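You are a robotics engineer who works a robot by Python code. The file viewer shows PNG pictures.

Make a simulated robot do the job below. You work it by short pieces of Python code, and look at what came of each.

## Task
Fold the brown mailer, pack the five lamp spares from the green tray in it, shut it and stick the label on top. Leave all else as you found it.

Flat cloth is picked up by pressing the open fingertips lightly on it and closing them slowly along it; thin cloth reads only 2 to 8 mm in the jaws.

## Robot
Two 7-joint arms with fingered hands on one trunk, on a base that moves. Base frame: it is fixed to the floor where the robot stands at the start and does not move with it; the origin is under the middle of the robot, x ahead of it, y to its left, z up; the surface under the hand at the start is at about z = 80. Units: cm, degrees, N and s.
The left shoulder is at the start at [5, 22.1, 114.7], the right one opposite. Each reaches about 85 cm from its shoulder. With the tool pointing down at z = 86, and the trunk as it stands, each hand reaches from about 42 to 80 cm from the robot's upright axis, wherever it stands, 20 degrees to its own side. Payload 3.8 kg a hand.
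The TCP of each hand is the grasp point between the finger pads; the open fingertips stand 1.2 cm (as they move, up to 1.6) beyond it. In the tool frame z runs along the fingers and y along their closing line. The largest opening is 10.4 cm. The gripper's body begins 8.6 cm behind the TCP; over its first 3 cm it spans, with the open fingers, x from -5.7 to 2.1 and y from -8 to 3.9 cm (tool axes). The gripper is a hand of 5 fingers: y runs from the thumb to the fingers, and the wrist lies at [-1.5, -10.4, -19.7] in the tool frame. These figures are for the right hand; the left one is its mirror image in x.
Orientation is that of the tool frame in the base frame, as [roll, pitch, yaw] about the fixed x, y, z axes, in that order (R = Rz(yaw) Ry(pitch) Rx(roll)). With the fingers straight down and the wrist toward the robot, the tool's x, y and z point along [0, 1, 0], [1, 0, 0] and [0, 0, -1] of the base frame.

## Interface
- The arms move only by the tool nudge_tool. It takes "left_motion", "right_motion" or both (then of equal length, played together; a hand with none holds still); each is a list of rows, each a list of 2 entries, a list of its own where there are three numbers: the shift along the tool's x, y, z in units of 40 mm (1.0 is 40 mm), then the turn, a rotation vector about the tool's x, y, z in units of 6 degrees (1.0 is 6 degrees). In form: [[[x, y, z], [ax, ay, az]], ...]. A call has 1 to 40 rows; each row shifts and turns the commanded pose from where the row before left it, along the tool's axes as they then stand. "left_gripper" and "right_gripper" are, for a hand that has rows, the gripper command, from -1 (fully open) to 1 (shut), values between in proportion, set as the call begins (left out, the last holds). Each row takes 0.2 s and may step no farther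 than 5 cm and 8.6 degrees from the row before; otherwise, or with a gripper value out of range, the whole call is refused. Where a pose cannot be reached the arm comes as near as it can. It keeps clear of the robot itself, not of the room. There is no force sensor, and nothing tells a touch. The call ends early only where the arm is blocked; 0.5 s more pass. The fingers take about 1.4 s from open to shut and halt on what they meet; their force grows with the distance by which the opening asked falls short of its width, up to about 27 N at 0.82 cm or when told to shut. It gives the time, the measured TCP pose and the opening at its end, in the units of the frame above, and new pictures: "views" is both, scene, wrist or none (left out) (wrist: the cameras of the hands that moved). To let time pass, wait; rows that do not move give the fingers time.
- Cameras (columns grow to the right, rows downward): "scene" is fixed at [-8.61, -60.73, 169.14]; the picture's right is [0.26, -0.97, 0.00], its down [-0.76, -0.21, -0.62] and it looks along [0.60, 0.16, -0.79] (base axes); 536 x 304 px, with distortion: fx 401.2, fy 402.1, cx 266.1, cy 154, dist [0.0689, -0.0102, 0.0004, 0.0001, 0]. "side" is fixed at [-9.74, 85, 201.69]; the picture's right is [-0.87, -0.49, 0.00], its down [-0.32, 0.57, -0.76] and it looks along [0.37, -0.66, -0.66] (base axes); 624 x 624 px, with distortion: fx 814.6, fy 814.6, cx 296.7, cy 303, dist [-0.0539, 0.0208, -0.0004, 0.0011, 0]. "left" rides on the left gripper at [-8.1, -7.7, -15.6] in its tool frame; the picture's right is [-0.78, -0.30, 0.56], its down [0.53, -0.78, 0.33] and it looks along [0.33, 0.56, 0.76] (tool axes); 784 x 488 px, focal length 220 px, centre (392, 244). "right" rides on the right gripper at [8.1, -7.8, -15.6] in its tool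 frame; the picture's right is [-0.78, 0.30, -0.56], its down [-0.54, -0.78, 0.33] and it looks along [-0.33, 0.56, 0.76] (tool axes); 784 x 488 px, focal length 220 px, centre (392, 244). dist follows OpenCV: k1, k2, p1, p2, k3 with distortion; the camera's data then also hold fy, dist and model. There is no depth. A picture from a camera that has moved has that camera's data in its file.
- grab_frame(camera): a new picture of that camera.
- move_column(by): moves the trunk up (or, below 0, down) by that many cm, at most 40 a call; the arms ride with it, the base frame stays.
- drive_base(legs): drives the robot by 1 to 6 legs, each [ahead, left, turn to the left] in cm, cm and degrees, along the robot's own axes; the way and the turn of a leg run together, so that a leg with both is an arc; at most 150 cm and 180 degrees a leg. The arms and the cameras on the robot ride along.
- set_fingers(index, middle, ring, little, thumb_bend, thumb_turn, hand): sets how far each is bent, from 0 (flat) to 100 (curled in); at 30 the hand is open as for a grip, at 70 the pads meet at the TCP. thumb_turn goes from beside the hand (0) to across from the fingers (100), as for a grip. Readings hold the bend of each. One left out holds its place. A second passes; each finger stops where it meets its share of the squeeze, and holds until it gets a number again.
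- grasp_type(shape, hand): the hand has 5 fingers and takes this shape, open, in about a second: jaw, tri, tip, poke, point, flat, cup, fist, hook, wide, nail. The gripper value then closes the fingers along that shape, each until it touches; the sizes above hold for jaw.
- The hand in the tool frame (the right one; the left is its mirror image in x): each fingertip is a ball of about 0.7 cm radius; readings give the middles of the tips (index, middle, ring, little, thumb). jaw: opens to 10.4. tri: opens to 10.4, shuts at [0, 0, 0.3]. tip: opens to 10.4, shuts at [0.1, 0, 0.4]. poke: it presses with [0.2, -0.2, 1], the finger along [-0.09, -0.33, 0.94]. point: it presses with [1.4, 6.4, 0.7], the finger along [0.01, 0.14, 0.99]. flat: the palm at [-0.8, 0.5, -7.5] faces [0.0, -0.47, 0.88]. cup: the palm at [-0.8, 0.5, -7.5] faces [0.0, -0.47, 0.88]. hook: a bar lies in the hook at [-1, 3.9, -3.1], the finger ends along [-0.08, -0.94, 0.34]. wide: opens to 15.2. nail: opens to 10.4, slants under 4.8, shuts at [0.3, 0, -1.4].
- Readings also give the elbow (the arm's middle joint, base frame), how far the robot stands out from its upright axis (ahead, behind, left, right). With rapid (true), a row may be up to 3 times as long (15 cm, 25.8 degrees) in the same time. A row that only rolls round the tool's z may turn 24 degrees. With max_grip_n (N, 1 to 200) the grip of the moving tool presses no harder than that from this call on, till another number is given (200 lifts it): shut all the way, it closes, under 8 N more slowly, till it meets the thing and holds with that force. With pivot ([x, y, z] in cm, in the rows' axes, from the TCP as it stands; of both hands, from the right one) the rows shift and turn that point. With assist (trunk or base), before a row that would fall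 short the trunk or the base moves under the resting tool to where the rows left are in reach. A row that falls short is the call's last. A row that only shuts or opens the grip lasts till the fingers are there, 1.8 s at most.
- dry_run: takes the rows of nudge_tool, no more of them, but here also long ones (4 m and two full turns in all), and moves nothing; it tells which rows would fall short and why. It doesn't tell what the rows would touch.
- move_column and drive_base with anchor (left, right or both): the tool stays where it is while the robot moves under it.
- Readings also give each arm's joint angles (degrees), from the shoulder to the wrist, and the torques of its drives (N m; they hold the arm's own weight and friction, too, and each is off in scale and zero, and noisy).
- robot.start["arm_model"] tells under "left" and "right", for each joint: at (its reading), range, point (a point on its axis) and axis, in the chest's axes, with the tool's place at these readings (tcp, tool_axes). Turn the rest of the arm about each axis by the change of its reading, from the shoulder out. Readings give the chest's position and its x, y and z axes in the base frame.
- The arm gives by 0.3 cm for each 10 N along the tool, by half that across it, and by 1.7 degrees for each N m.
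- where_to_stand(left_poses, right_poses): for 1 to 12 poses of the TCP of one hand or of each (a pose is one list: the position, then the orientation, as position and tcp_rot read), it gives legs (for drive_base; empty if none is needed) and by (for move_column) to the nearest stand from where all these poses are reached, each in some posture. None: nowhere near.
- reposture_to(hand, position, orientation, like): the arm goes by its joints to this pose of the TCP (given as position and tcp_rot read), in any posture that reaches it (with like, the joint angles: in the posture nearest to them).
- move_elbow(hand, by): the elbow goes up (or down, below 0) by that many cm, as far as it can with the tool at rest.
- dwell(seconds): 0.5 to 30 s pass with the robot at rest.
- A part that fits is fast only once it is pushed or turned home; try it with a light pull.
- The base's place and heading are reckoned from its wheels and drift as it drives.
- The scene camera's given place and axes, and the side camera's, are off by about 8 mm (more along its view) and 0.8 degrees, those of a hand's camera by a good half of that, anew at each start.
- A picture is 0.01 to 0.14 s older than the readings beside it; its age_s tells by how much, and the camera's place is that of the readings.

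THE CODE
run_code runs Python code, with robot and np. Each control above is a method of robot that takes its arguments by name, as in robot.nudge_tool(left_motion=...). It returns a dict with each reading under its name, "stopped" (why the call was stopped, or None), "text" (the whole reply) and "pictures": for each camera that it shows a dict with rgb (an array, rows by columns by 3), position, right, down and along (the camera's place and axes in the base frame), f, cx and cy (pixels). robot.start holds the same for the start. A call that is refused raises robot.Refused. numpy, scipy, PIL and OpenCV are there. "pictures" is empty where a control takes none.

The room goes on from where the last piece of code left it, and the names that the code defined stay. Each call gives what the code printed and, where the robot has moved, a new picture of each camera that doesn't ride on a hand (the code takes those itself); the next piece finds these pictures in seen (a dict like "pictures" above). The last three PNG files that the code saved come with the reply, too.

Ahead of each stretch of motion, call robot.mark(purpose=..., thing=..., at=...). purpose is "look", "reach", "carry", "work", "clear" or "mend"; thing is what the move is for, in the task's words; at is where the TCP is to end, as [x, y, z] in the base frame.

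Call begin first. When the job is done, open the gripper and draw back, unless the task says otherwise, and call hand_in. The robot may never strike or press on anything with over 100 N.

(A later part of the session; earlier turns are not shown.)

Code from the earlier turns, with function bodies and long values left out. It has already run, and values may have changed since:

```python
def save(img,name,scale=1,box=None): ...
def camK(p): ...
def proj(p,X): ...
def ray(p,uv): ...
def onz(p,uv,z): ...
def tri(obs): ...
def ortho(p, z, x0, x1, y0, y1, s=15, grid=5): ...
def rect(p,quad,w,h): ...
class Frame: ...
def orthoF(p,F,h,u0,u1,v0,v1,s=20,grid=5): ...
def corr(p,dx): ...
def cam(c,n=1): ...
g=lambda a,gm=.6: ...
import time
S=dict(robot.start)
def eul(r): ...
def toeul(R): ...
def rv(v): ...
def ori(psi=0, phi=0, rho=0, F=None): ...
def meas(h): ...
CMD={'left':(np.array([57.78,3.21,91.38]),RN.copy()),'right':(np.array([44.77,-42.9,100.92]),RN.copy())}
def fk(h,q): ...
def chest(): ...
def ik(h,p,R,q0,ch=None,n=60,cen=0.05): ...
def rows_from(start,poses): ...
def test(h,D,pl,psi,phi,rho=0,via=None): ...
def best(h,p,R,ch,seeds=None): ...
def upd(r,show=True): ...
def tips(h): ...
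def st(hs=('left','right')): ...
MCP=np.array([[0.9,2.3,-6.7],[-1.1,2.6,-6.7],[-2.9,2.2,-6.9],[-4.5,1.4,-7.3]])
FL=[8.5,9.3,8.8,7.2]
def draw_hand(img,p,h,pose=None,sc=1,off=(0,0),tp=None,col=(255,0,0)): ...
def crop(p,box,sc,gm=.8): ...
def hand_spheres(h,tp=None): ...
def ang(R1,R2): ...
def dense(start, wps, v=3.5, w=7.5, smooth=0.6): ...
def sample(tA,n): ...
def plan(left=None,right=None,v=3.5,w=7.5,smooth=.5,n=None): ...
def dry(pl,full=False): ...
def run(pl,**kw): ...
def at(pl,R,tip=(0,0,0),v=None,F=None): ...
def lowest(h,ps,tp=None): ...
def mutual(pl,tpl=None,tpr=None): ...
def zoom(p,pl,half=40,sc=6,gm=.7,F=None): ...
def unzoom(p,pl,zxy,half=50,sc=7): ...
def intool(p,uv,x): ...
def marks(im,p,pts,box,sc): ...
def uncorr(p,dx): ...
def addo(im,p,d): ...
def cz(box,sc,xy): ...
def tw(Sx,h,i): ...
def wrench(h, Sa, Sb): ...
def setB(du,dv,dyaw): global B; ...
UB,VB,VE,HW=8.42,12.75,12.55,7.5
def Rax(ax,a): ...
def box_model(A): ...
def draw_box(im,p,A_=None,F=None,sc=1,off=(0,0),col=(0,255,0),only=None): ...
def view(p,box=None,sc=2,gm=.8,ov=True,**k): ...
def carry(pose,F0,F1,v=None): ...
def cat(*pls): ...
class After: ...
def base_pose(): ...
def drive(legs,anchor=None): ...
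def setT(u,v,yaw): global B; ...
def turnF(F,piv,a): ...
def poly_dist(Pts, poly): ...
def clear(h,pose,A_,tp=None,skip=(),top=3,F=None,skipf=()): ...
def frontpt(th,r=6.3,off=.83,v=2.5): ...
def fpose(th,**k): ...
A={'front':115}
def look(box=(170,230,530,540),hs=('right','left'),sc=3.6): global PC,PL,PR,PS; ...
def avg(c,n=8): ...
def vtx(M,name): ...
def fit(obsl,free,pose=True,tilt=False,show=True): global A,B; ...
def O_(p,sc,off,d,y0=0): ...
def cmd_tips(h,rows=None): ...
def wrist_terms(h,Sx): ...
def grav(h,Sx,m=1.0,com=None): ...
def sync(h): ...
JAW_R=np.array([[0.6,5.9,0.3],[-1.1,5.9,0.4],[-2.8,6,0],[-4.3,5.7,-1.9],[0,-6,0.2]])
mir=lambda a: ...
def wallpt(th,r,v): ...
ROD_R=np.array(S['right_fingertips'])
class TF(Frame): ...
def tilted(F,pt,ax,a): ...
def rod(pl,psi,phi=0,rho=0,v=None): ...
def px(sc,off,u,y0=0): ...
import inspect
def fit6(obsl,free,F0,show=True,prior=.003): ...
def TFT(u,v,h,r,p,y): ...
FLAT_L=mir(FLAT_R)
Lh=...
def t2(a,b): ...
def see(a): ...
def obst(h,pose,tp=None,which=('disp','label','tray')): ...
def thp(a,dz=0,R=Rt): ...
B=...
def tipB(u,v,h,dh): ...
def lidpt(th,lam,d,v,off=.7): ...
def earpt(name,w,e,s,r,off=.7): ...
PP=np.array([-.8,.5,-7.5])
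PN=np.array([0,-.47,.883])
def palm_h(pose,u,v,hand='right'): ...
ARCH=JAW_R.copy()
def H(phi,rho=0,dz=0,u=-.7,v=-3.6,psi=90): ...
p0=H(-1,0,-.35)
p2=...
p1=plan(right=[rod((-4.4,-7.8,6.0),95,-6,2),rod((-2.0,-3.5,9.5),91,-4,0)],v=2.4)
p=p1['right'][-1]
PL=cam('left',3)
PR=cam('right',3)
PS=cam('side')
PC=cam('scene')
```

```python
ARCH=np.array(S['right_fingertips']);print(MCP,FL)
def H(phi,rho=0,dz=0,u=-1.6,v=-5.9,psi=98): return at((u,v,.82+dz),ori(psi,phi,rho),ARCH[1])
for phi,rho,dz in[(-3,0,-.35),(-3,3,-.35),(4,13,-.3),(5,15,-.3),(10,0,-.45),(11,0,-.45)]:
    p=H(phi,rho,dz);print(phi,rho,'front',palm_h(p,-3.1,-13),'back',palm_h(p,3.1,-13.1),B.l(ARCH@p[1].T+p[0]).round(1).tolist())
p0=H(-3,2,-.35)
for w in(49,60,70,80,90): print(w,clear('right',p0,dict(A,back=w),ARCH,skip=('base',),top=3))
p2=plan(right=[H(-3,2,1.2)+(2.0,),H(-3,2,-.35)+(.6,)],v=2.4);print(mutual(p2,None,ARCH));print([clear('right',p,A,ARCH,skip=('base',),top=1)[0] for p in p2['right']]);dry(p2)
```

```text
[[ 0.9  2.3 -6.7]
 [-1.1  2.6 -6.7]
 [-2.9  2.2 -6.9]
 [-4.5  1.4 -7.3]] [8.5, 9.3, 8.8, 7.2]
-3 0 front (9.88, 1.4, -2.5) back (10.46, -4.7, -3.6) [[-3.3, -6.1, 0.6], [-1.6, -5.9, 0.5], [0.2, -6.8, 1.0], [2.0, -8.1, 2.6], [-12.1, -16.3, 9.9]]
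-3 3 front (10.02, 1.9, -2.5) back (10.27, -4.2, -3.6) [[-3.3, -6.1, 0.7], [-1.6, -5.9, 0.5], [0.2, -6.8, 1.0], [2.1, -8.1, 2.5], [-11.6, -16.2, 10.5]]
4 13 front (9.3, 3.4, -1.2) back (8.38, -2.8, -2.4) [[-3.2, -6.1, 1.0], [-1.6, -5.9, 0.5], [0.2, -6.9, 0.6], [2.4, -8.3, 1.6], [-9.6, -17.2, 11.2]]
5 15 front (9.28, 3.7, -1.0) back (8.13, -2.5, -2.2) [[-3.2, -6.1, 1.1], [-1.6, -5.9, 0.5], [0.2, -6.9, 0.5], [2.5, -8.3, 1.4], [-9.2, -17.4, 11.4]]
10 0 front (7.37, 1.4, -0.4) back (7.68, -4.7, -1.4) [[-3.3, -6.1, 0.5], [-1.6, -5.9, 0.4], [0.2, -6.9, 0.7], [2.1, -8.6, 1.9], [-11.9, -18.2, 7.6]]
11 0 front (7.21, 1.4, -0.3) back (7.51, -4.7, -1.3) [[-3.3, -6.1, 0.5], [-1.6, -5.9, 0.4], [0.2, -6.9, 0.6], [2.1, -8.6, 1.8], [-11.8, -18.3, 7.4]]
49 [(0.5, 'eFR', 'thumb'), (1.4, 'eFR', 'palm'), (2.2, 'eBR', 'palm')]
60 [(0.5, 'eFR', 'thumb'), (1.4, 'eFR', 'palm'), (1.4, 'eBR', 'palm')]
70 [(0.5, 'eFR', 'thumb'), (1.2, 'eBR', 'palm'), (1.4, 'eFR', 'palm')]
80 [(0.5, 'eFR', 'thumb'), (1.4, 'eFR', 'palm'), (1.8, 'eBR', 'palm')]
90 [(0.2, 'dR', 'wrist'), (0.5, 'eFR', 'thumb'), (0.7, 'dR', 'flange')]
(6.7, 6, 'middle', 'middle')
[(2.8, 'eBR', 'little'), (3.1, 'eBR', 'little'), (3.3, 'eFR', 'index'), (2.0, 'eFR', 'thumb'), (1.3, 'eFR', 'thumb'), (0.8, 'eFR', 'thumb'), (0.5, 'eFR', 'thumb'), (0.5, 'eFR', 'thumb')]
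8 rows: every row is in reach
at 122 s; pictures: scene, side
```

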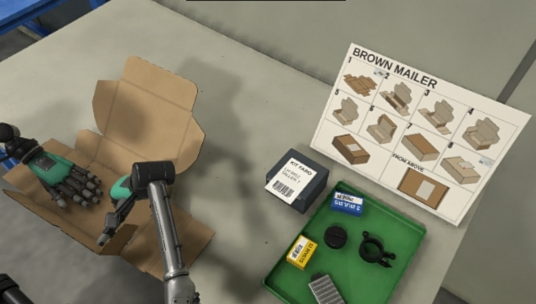

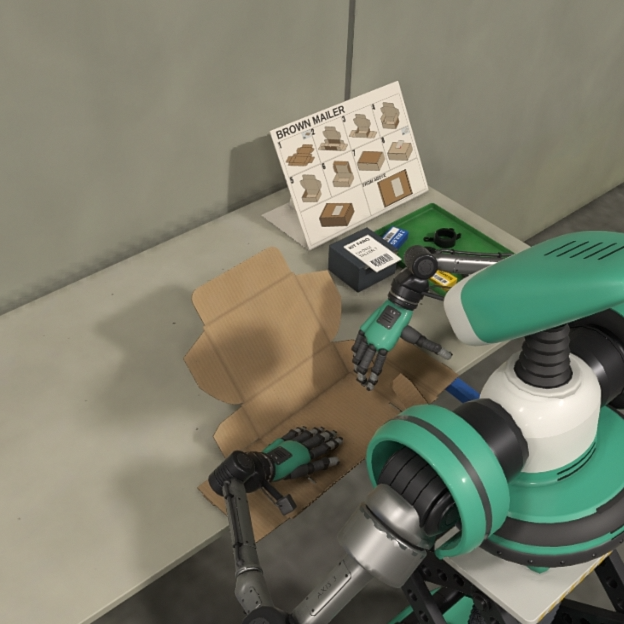

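```python
def sh(p,d,s=None):
    q=(p[0]+B.R@np.array(d,float),p[1]);return q if s is None else q+(s,)
H1=H(5,14,-.35)
pl=plan(right=[sh(H1,(5.3,0,3.6),2.2),sh(H1,(5.0,0,1.7),1.2),sh(H1,(2.5,0,1.0),1.2),sh(H1,(.3,0,.35),1.1),H1+(.5,)],v=2,smooth=.3)
def wall_under(p,name='eBR',e=84,w0=45):
    k='back' if name[1]=='B' else 'front'
    for w in np.arange(w0,95,.5):
        P_=box_model({k:w,name:e})[name];ok=True
        for a,b in((2,3),(3,4),(4,5)):
            for t in np.linspace(0,1,6):
                x=P_[a]*(1-t)+P_[b]*t;hh,xx,aa=palm_h(p,x[0],x[1])
                if -5.5<xx<2 and x[2]>hh: ok=False
        if ok: return w
w=49
for p in pl['right']:
    w=wall_under(p,w0=w);print(B.l(p[0]+p[1]@ARCH[1]).round(1),w,clear('right',p,dict(A,back=w),ARCH,skip=('base',),top=3),obst('right',p,ARCH)[0][0])
print(mutual(pl,None,ARCH));dry(pl)
```

```text
[ 0.8 -7.4  6.5] 49.0 [(2.7, 'eBR', 'little'), (4.3, 'eBR', 'ring'), (4.3, 'eBR', 'palm')] 23.4
[ 2.  -6.7  5.4] 49.0 [(2.6, 'eBR', 'palm'), (2.9, 'eBR', 'little'), (3.4, 'eBR', 'ring')] 20.1
[ 3.3 -6.1  4.4] 49.0 [(1.8, 'eBR', 'palm'), (2.5, 'eBR', 'little'), (2.5, 'eBR', 'thumb')] 16.5
[ 3.6 -5.9  3.3] 49.0 [(0.9, 'eBR', 'palm'), (1.2, 'eBR', 'thumb'), (2.1, 'eBR', 'little')] 14.9
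[ 3.3 -5.9  2.2] 49.0 [(0.0, 'eBR', 'palm'), (0.5, 'eBR', 'thumb'), (2.0, 'eBR', 'little')] 14.3
[ 2.2 -5.9  1.8] 49.0 [(-0.6, 'eBR', 'palm'), (0.9, 'eBR', 'thumb'), (2.0, 'eBR', 'little')] 14.6
[ 1.1 -5.9  1.5] 57.5 [(-0.7, 'eBR', 'palm'), (0.8, 'eBR', 'thumb'), (2.0, 'eBR', 'little')] 15.0
[ 0.1 -5.9  1.2] 67.0 [(-0.7, 'eBR', 'palm'), (0.7, 'eBR', 'thumb'), (1.9, 'dR', 'flange')] 15.5
[-0.9 -5.9  0.9] 73.5 [(-0.7, 'eBR', 'palm'), (1.0, 'eBR', 'thumb'), (1.3, 'dR', 'flange')] 16.0
[-1.5 -5.9  0.6] 80.0 [(-0.6, 'eBR', 'palm'), (0.3, 'dR', 'flange'), (0.6, 'dR', 'wrist')] 16.2
[-1.6 -5.9  0.5] 82.0 [(-0.6, 'eBR', 'palm'), (-0.1, 'dR', 'flange'), (0.3, 'dR', 'wrist')] 16.2
(6.7, 9, 'middle', 'middle')
11 rows: every row is in reach
at 122 s; pictures: scene, side
```

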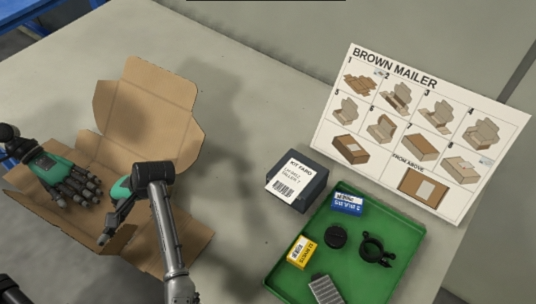

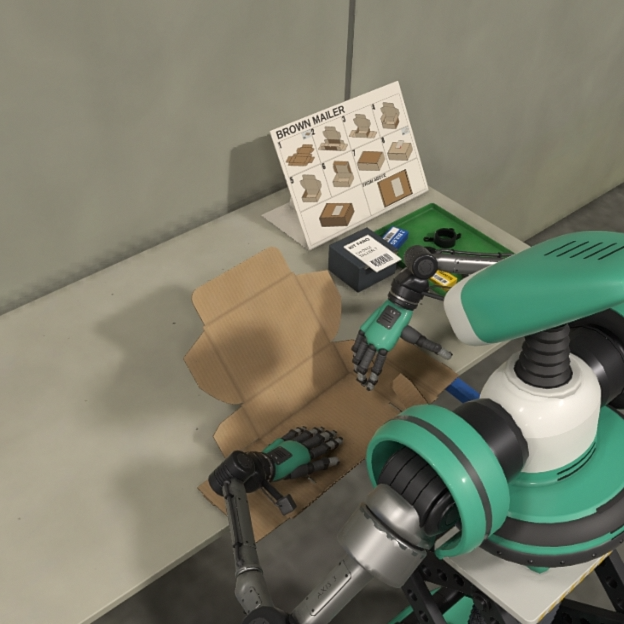

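```python
pl=plan(right=[sh(H1,(6.4,0,3.8),2.2),sh(H1,(7.1,0,1.6),1.1),sh(H1,(5.5,0,1.12),1.0),H1+(.9,)],v=2,smooth=.25)
w=49
for p in pl['right']:
    w=wall_under(p,w0=w);print(B.l(p[0]+p[1]@ARCH[1]).round(1),w,clear('right',p,dict(A,back=w),ARCH,skip=('base',),top=3),obst('right',p,ARCH)[0][0])
if dry(pl):
    robot.mark(purpose='work',thing="mailer's back wall: draw it upright by its right ear and hold it",at=H1[0].tolist())
    S_b=dict(S);run(pl);st();A.update(back=80);time.sleep(1);look()
```

```text
[ 1.1 -7.3  6.4] 49.0 [(2.7, 'eBR', 'little'), (4.2, 'eBR', 'palm'), (4.3, 'eBR', 'ring')] 23.1
[ 2.6 -6.7  5.5] 49.0 [(2.8, 'eBR', 'palm'), (3.1, 'eBR', 'little'), (3.4, 'eBR', 'ring')] 19.9
[ 4.1 -6.1  4.6] 49.0 [(2.2, 'eBR', 'palm'), (2.6, 'eBR', 'thumb'), (2.7, 'eBR', 'little')] 16.5
[ 5.  -5.9  3.7] 49.0 [(1.5, 'eBR', 'thumb'), (1.6, 'eBR', 'palm'), (1.7, 'back', 'little')] 14.6
[ 5.3 -5.9  2.6] 49.0 [(0.7, 'back', 'little'), (0.8, 'eBR', 'thumb'), (0.8, 'eBR', 'palm')] 13.7
[ 5.1 -5.9  1.9] 49.0 [(0.1, 'eBR', 'palm'), (0.3, 'eBR', 'thumb'), (0.5, 'back', 'little')] 13.4
[ 4.1 -5.9  1.7] 49.0 [(-0.3, 'eBR', 'palm'), (-0.0, 'eBR', 'thumb'), (1.0, 'back', 'little')] 13.6
[ 3.2 -5.9  1.4] 51.5 [(-0.6, 'eBR', 'palm'), (0.0, 'eBR', 'thumb'), (1.5, 'back', 'little')] 13.9
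[ 2.3 -5.9  1.3] 59.0 [(-0.6, 'eBR', 'palm'), (0.0, 'eBR', 'thumb'), (1.7, 'dR', 'flange')] 14.2
[ 1.5 -5.9  1.1] 65.5 [(-0.6, 'eBR', 'palm'), (0.2, 'eBR', 'thumb'), (0.9, 'dR', 'flange')] 14.6
[ 0.6 -5.9  0.9] 70.5 [(-0.7, 'eBR', 'palm'), (0.4, 'eBR', 'thumb'), (0.6, 'dR', 'flange')] 15.0
[-0.3 -5.9  0.7] 75.0 [(-0.7, 'eBR', 'palm'), (0.3, 'dR', 'flange'), (0.7, 'eBR', 'thumb')] 15.5
[-1.2 -5.9  0.6] 80.0 [(-0.7, 'eBR', 'palm'), (-0.0, 'dR', 'flange'), (0.4, 'dR', 'wrist')] 15.9
[-1.6 -5.9  0.5] 82.0 [(-0.6, 'eBR', 'palm'), (-0.1, 'dR', 'flange'), (0.3, 'dR', 'wrist')] 16.2
14 rows: every row is in reach
TEXT: right joints allow a turn about the tool's z of: [210.0, -130.0]
left tcp [-2.52 11.63 -4.  ] err [ 0.33 -0.25  0.96] rot err [-3.02 -1.13  0.07] gap 0.03 bend [0.0, 0.0, 0.0, 0.0, 32.0, 0.0]
   tips [[-3.13, 2.85, 1.53], [-0.75, 2.02, 0.66], [1.39, 3.01, 0.86], [3.57, 5.66, 1.37], [-6.12, 7.26, 2.28]]
   q [6.0, 51.6, -19.5, 110.6, 95.9, -61.4, -67.2] elbow [16.35, 41.34, 95.73]
right tcp [ -1.44 -11.43   1.13] err [0.32 0.21 0.52] rot err [ 1.11 -0.48 -0.67] gap 14.98 bend [31.0, 29.0, 30.0, 34.0, 17.0, 5.0]
   tips [[-2.83, -5.89, 1.61], [-1.11, -5.16, 1.1], [0.42, -5.1, 1.1], [2.7, -5.59, 2.27], [-9.26, -17.32, 11.52]]
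   q [58.5, 42.3, -64.4, 93.8, 105.5, -77.0, -59.4] elbow [1.07, -42.96, 100.85]
at 125 s; pictures: scene, side, hc.png, side.png
```

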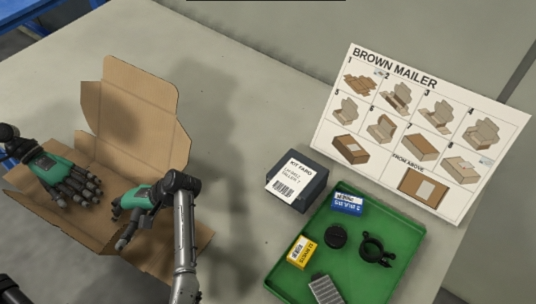

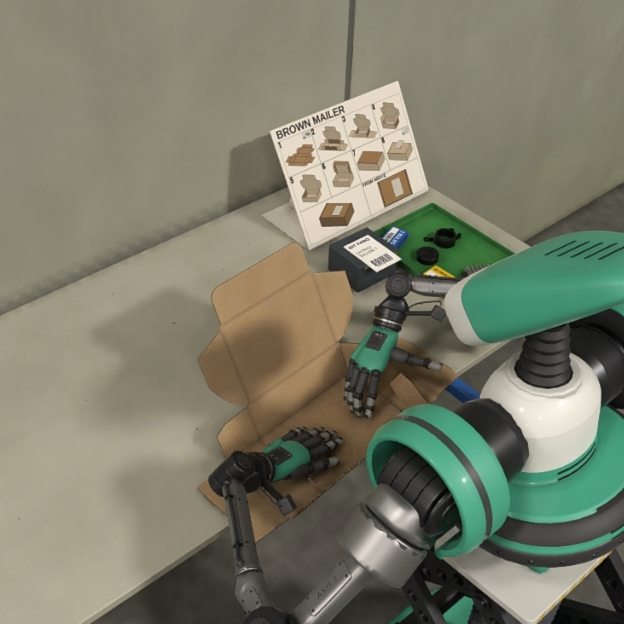

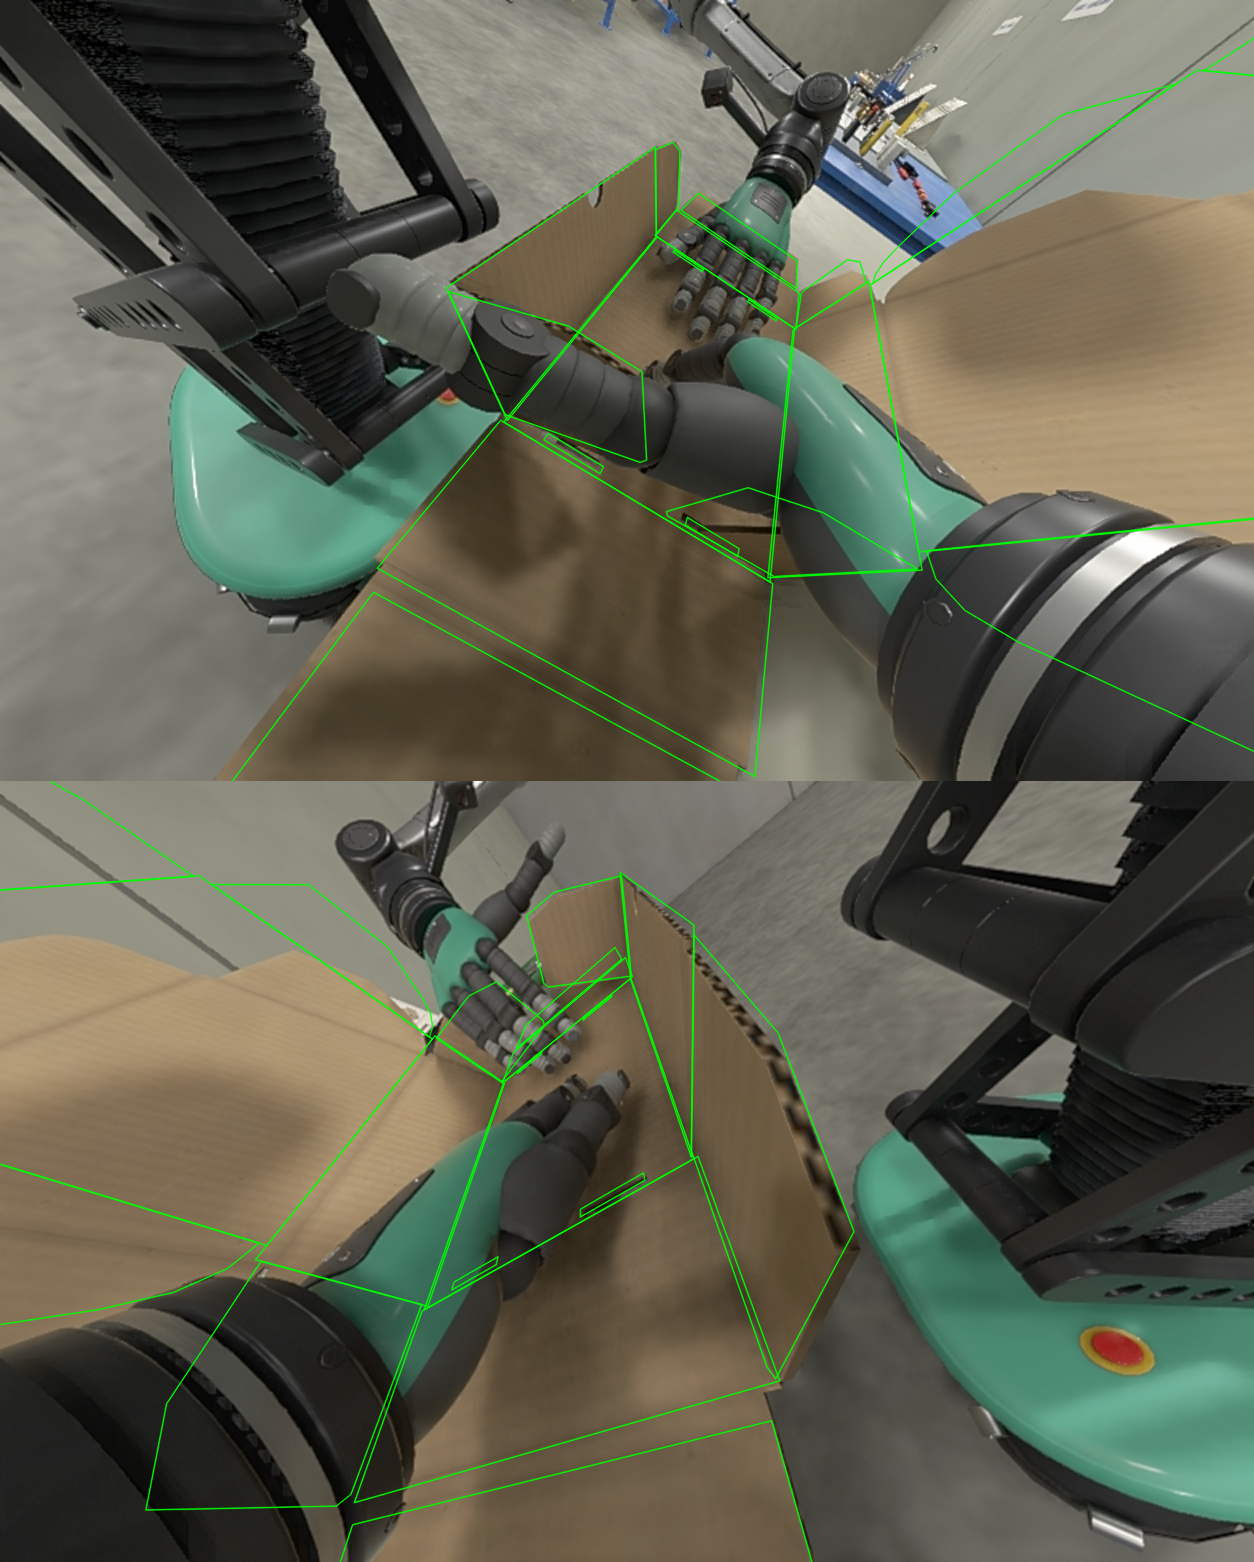

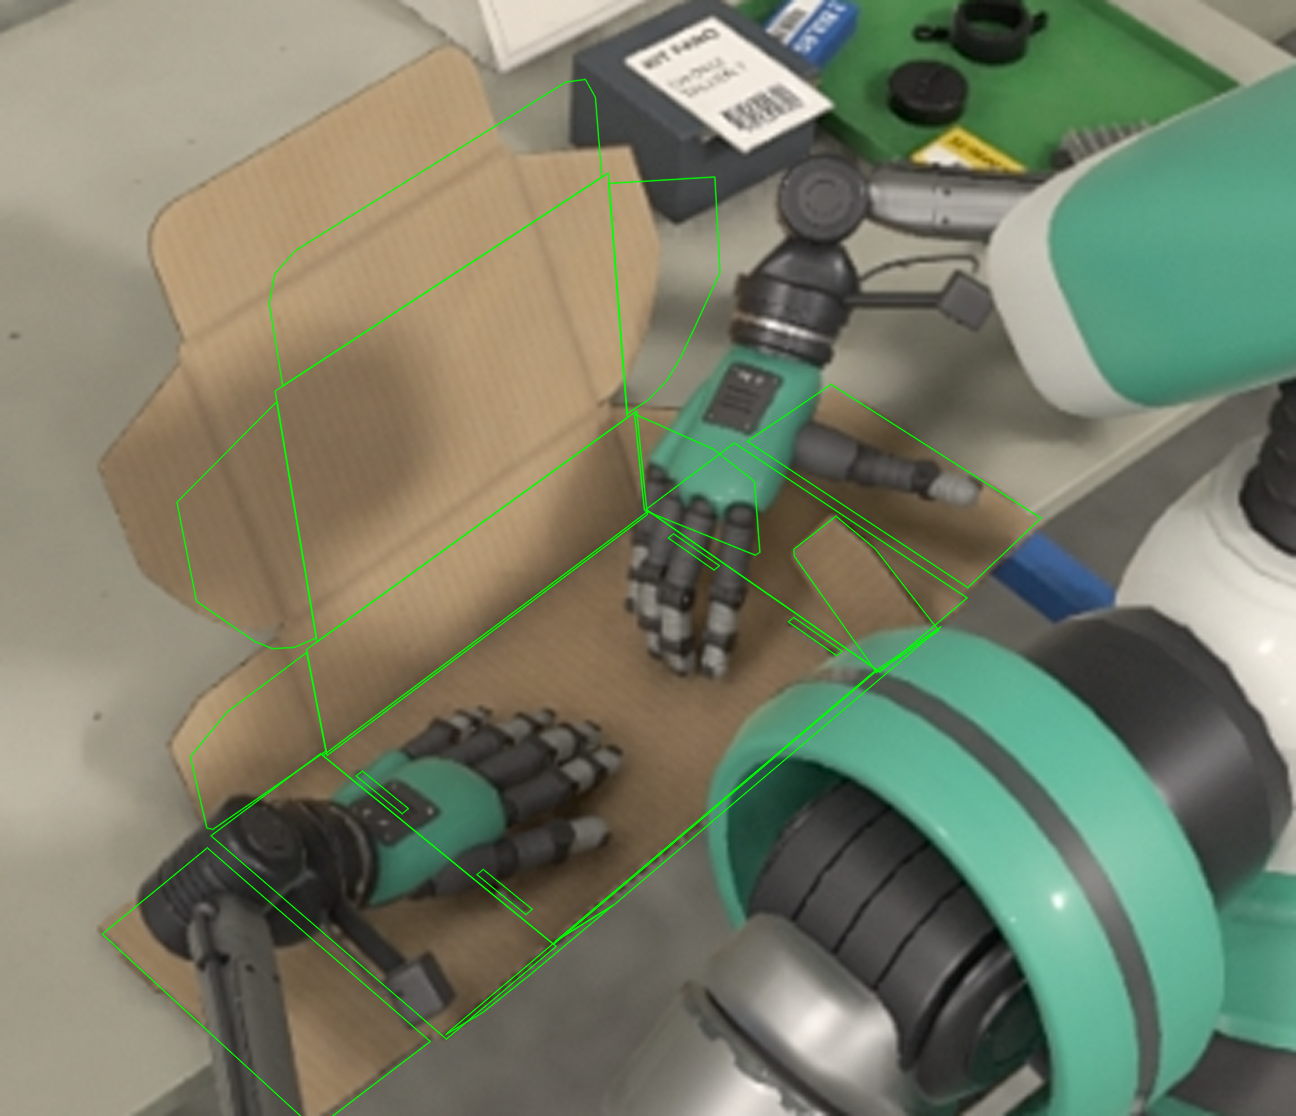

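```python
ob=O_(PS,3.6,(170,230),[(('dR',5),(630,147)),(('dL',5),(99,468)),(('dL',6),(180,349)),(('eBL',3),(169,745))])
fit(ob,['back','lid'],pose=False)
save(np.hstack([crop(PR,(400,260,560,400),5,.6),crop(PL,(240,80,400,220),5,.6)]),'z1.png')
a=crop(PS,(320,310,420,390),9);b=crop(PC,(120,160,220,240),9)
save(np.hstack([a,b]),'z2.png');print(wrench('right',S_b,S))
```

```text
box in T [-14.94   3.25   0.  ] yaw 5.31 {'front': 61.0, 'back': 62.0, 'lid': 2.3, 'dR': 15.7, 'dL': -3.1, 'eFL': 0.0, 'eFR': 86.0, 'eBR': 83.5, 'eBL': -2.6} resid [1.  0.5 4.7 0.3]
(array([ -5.75,  -0.47, -11.85]), array([-4.7 ,  1.28, -5.96,  0.46, -1.19, -1.21, -0.1 ]))
at 125 s; pictures: z1.png, z2.png
```

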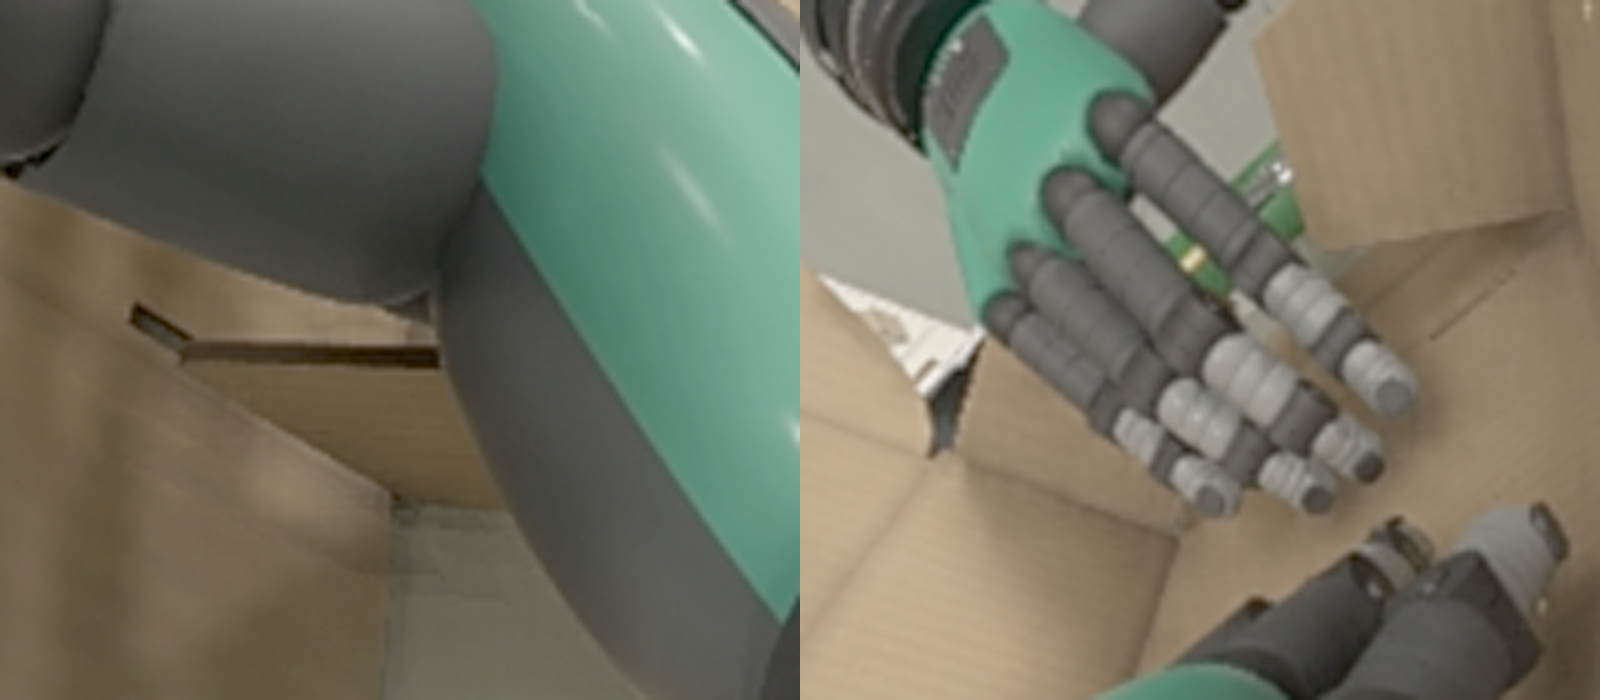

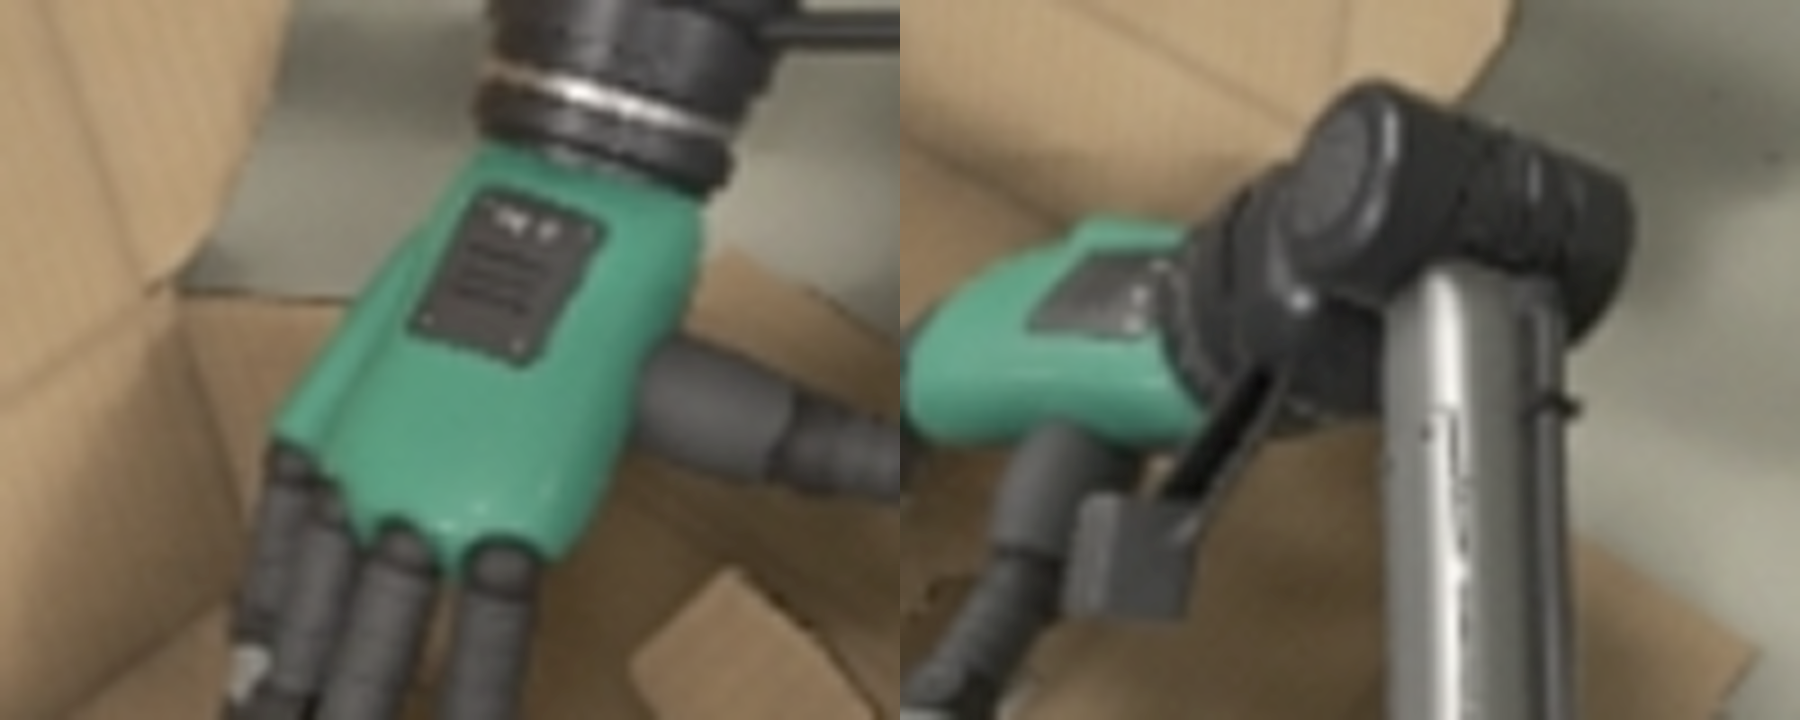

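```python
ob=O_(PR,5,(400,260),[(('eBR',2),(185,350))])
def linefit(p,uv,name,i,j,key,rng):
    o=[]
    for e in rng:
        M=box_model(dict(A,**{key:e}))[name];L=proj(p,B.w(M[i]+(M[j]-M[i])*np.linspace(0,1,60)[:,None]));o.append((np.linalg.norm(L-np.array(uv),axis=1).min(),e))
    return min(o)
print(linefit(PR,px(5,(400,260),(435,356)),'eBR',2,3,'eBR',np.arange(40,120)),linefit(PR,px(5,(400,260),(190,351)),'eBR',1,3,'eBR',np.arange(40,120)),linefit(PS,px(9,(320,310),(350,298)),'eBR',5,4,'eBR',np.arange(40,120)))
fit(ob,['eBR'],pose=False)
pm=meas('right');M=box_model(A)['eBR']
for x in M[2:6]: print(x.round(2),palm_h(pm,x[0],x[1]),((B.w(x)-pm[0])@pm[1]).round(1))
im=view(PR,(400,240,620,420),4,.6);draw_hand(im,PR,'right',sc=4,off=(400,240)) if 0 else None;save(im,'z1.png')
```

```text
(np.float64(1.12885259139719), np.int64(78)) (np.float64(2.2335179236650333), np.int64(78)) (np.float64(0.10198732938352133), np.int64(76))
box in T [-14.94   3.25   0.  ] yaw 5.31 {'front': 61.0, 'back': 62.0, 'lid': 2.3, 'dR': 15.7, 'dL': -3.1, 'eFL': 0.0, 'eFR': 86.0, 'eBR': 77.4, 'eBL': -2.6} resid [5.2]
[  1.84 -14.19   4.37] (9.38, -0.8, -3.1) [-2.  -2.8 -4.1]
[  4.21 -14.19   8.83] (8.98, -3.2, -3.5) [-3.3 -2.6 -9. ]
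[  7.04 -13.62   8.68] (8.24, -6.2, -3.4) [-6.1 -2.4 -9.5]
[ 11.83 -12.45   6.56] (6.91, -11.3, -2.9) [-11.4  -2.1  -8.5]
at 125 s; pictures: z1.png
```

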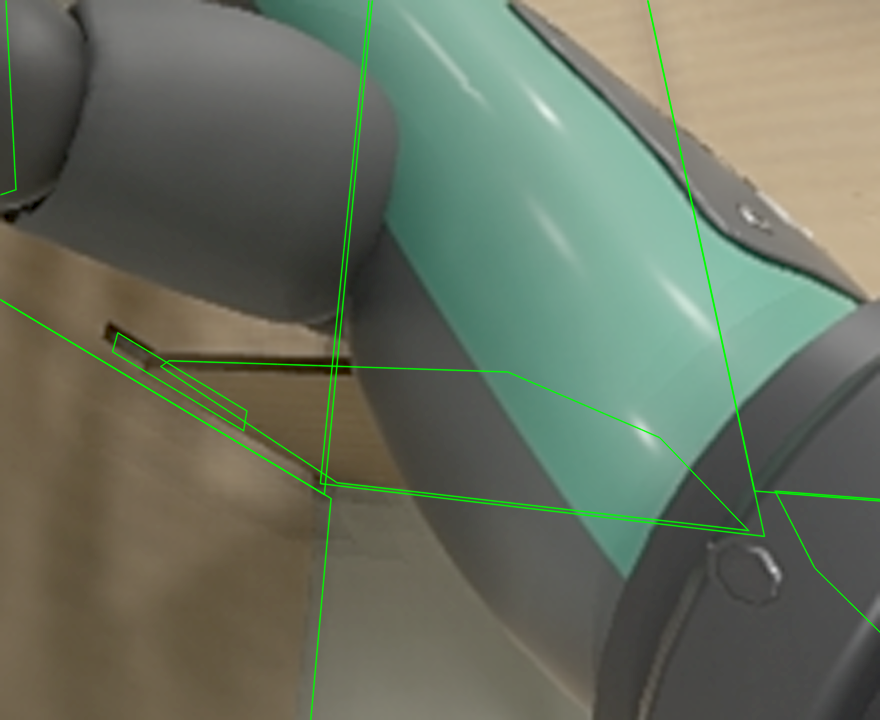

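```python
ROD_L=mir(ROD_R);IDX_L=ROD_L[0];ARCH=np.array(S['right_fingertips'])
def rodL(pl,psi,phi=0,rho=-2,v=None): return at(pl,ori(psi,phi,rho),IDX_L,v)
def backpt(w,r,v,off=.7): t=np.radians(w);return np.array([UB+r*np.cos(t)+off*np.sin(t),v,.1+r*np.sin(t)-off*np.cos(t)])
def show(h,pl,A_,tp,top=2,skip=(),tip=None):
    for p in pl[h]: print(B.l(p[0]+p[1]@(tp[0] if tip is None else tip)).round(1),clear(h,p,A_,tp,top=top,skip=skip))
A.update(eBR=77.5,back=62,dL=-1,eBL=0)
p1=plan(left=[Lh(-.5,4,4,-87,12,s=2),Lh(0.5,12,9.5,-88,10)],v=3.4)
with After(p1):
    p2=plan(left=[rodL((7,21.8,10),-92,10),rodL((13.5,20.5,8.6),-98,12),rodL(backpt(62,8.6,15,1.8),-100,12),rodL(backpt(62,8.6,10.6,1.4),-100,12,v=2.2)],v=3.4,smooth=.4)
    show('left',p2,A,ROD_L)
    with After(p2):
        p3=plan(left=[rodL(backpt(w,8.6,10.6,.5),ps,12) for w,ps in((68,-99),(78,-97),(88,-95))],v=1.3)
show('left',p1,A,FLAT_L,skip=('base',));dry(cat(p1,p2,p3))
for ph,rh in((11,14),(12,14),(12,12),(14,0),(15,0)):
    p=at((-1.3,-5.4,1.1),ori(98,ph,rh),ARCH[1]);print(ph,rh,'front',palm_h(p,-3.1,-13),'back',palm_h(p,3.3,-13.6))
print(palm_h(meas('right'),3.3,-13.6),B.l(CMD['right'][0]+CMD['right'][1]@ARCH[1]))
```

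```text
[-1.3 13.5  9.9] [(7.8, 'iL', 'middle'), (7.8, 'sL', 'middle')]
[ 0.8 15.6 10. ] [(7.1, 'eBL', 'little'), (7.4, 'eBL', 'ring')]
[ 3.  17.8 10. ] [(7.0, 'eBL', 'ring'), (7.3, 'eBL', 'little')]
[ 5.2 20.  10. ] [(6.7, 'eBL', 'index'), (7.5, 'eBL', 'middle')]
[ 7.6 21.5  9.8] [(5.1, 'eBL', 'index'), (7.2, 'dL', 'index')]
[10.2 21.1  9.3] [(3.4, 'eBL', 'index'), (5.2, 'dL', 'index')]
[12.8 20.4  8.7] [(2.8, 'eBL', 'index'), (3.7, 'dL', 'index')]
[13.7 18.1  7.8] [(2.0, 'eBL', 'index'), (2.2, 'dL', 'index')]
[14.  15.2  7. ] [(1.2, 'dL', 'index'), (1.7, 'eBL', 'index')]
[13.9 13.   6.9] [(0.9, 'dL', 'index'), (1.4, 'back', 'index')]
[13.7 11.1  7. ] [(0.6, 'dL', 'index'), (0.9, 'lid', 'index')]
[13.7 10.6  7. ] [(0.6, 'dL', 'index'), (0.8, 'lid', 'index')]
[-3.2  3.2 -0.3] [(1.1, 'sL', 'little'), (1.2, 'sL', 'thumb')]
[-3.   3.8  1. ] [(2.4, 'front', 'thumb'), (2.4, 'sL', 'little')]
[-2.9  4.5  2.7] [(3.3, 'front', 'thumb'), (3.9, 'sL', 'little')]
[-2.6  5.7  4.4] [(4.2, 'front', 'thumb'), (4.9, 'eFL', 'thumb')]
[-2.3  8.   6.2] [(5.4, 'front', 'thumb'), (5.4, 'eFL', 'thumb')]
[-2.  10.6  8. ] [(6.6, 'eFL', 'thumb'), (6.8, 'eBL', 'little')]
[-1.7 12.6  9.4] [(7.3, 'eBL', 'little'), (7.5, 'dL', 'little')]
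[-1.7 13.1  9.7] [(7.4, 'eBL', 'little'), (7.5, 'dL', 'little')]
27 rows: every row is in reach
11 14 front (8.73, 3.6, -0.1) back (7.77, -2.6, -1.9)
12 14 front (8.56, 3.6, 0.1) back (7.58, -2.6, -1.8)
12 12 front (8.4, 3.3, 0.0) back (7.63, -2.9, -1.8)
14 0 front (7.37, 1.6, 0.1) back (7.74, -4.7, -1.4)
15 0 front (7.22, 1.6, 0.2) back (7.56, -4.7, -1.3)
(8.87, -2.5, -2.8) [-1.5  -5.37  0.45]
at 125 s; pictures: scene, side
```

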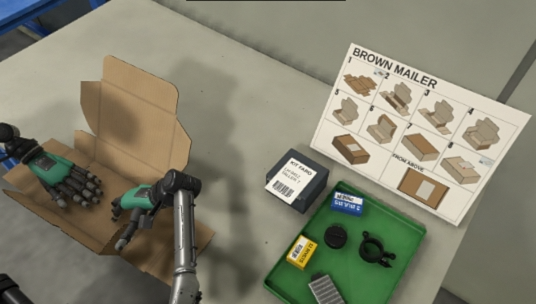

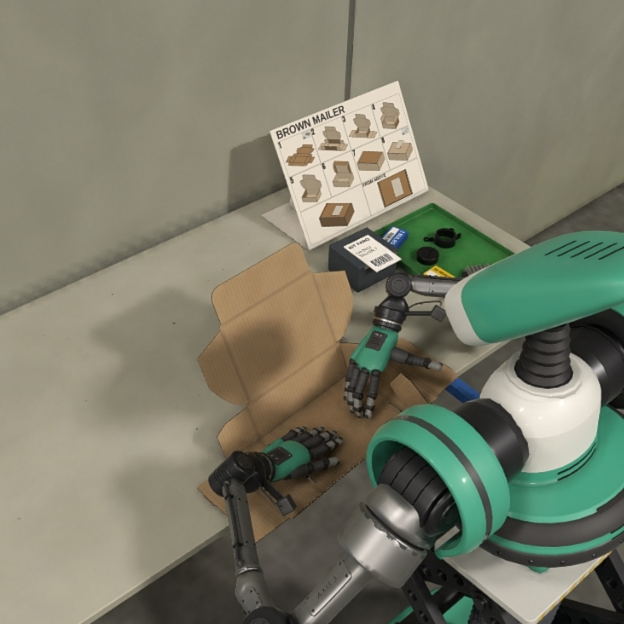

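```python
robot.mark(purpose='reach',thing="mailer's back wall, from behind at its left end",at=p2['left'][-1][0].tolist())
run(p1)
upd(robot.set_fingers(hand='left',index=0,middle=95,ring=95,little=95,thumb_bend=30,thumb_turn=0))
p2=plan(left=[rodL((7,21.8,10),-92,10),rodL((13.7,20.5,8.6),-98,12),rodL(backpt(62,8.6,15,2.2),-100,12),rodL(backpt(62,8.6,10.6,1.6),-100,12,v=2.0)],v=3.2,smooth=.4)
run(p2);st();look()
```

```text
TEXT: left joints allow a turn about the tool's z of: [140.0, -80.0]
TEXT: left joints allow a turn about the tool's z of: [30.0, -260.0]
left tcp [16.45 19.16  2.37] err [-0.02  0.02 -0.07] rot err [-0.   -0.06  0.24] gap 15.28 bend [0.0, 89.0, 90.0, 91.0, 35.0, 1.0]
   tips [[13.73, 10.39, 7.24], [17.92, 21.48, 5.45], [19.37, 21.61, 6.09], [21.12, 21.32, 6.8], [6.79, 25.36, 9.91]]
   q [55.7, 33.7, -29.3, 55.0, 92.5, -96.3, -88.7] elbow [30.52, 27.83, 99.81]
right tcp [ -1.42 -11.4    1.12] err [0.34 0.24 0.51] rot err [ 1.36 -0.23 -0.54] gap 14.98 bend [31.0, 29.0, 30.0, 32.0, 17.0, 5.0]
   tips [[-2.82, -5.87, 1.63], [-1.29, -5.28, 1.05], [0.43, -5.07, 1.11], [2.82, -5.37, 2.3], [-9.18, -17.35, 11.52]]
   q [58.4, 42.3, -64.3, 93.8, 105.8, -77.1, -59.7] elbow [1.27, -43.24, 100.61]
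at 131 s; pictures: scene, side, hc.png, side.png
```

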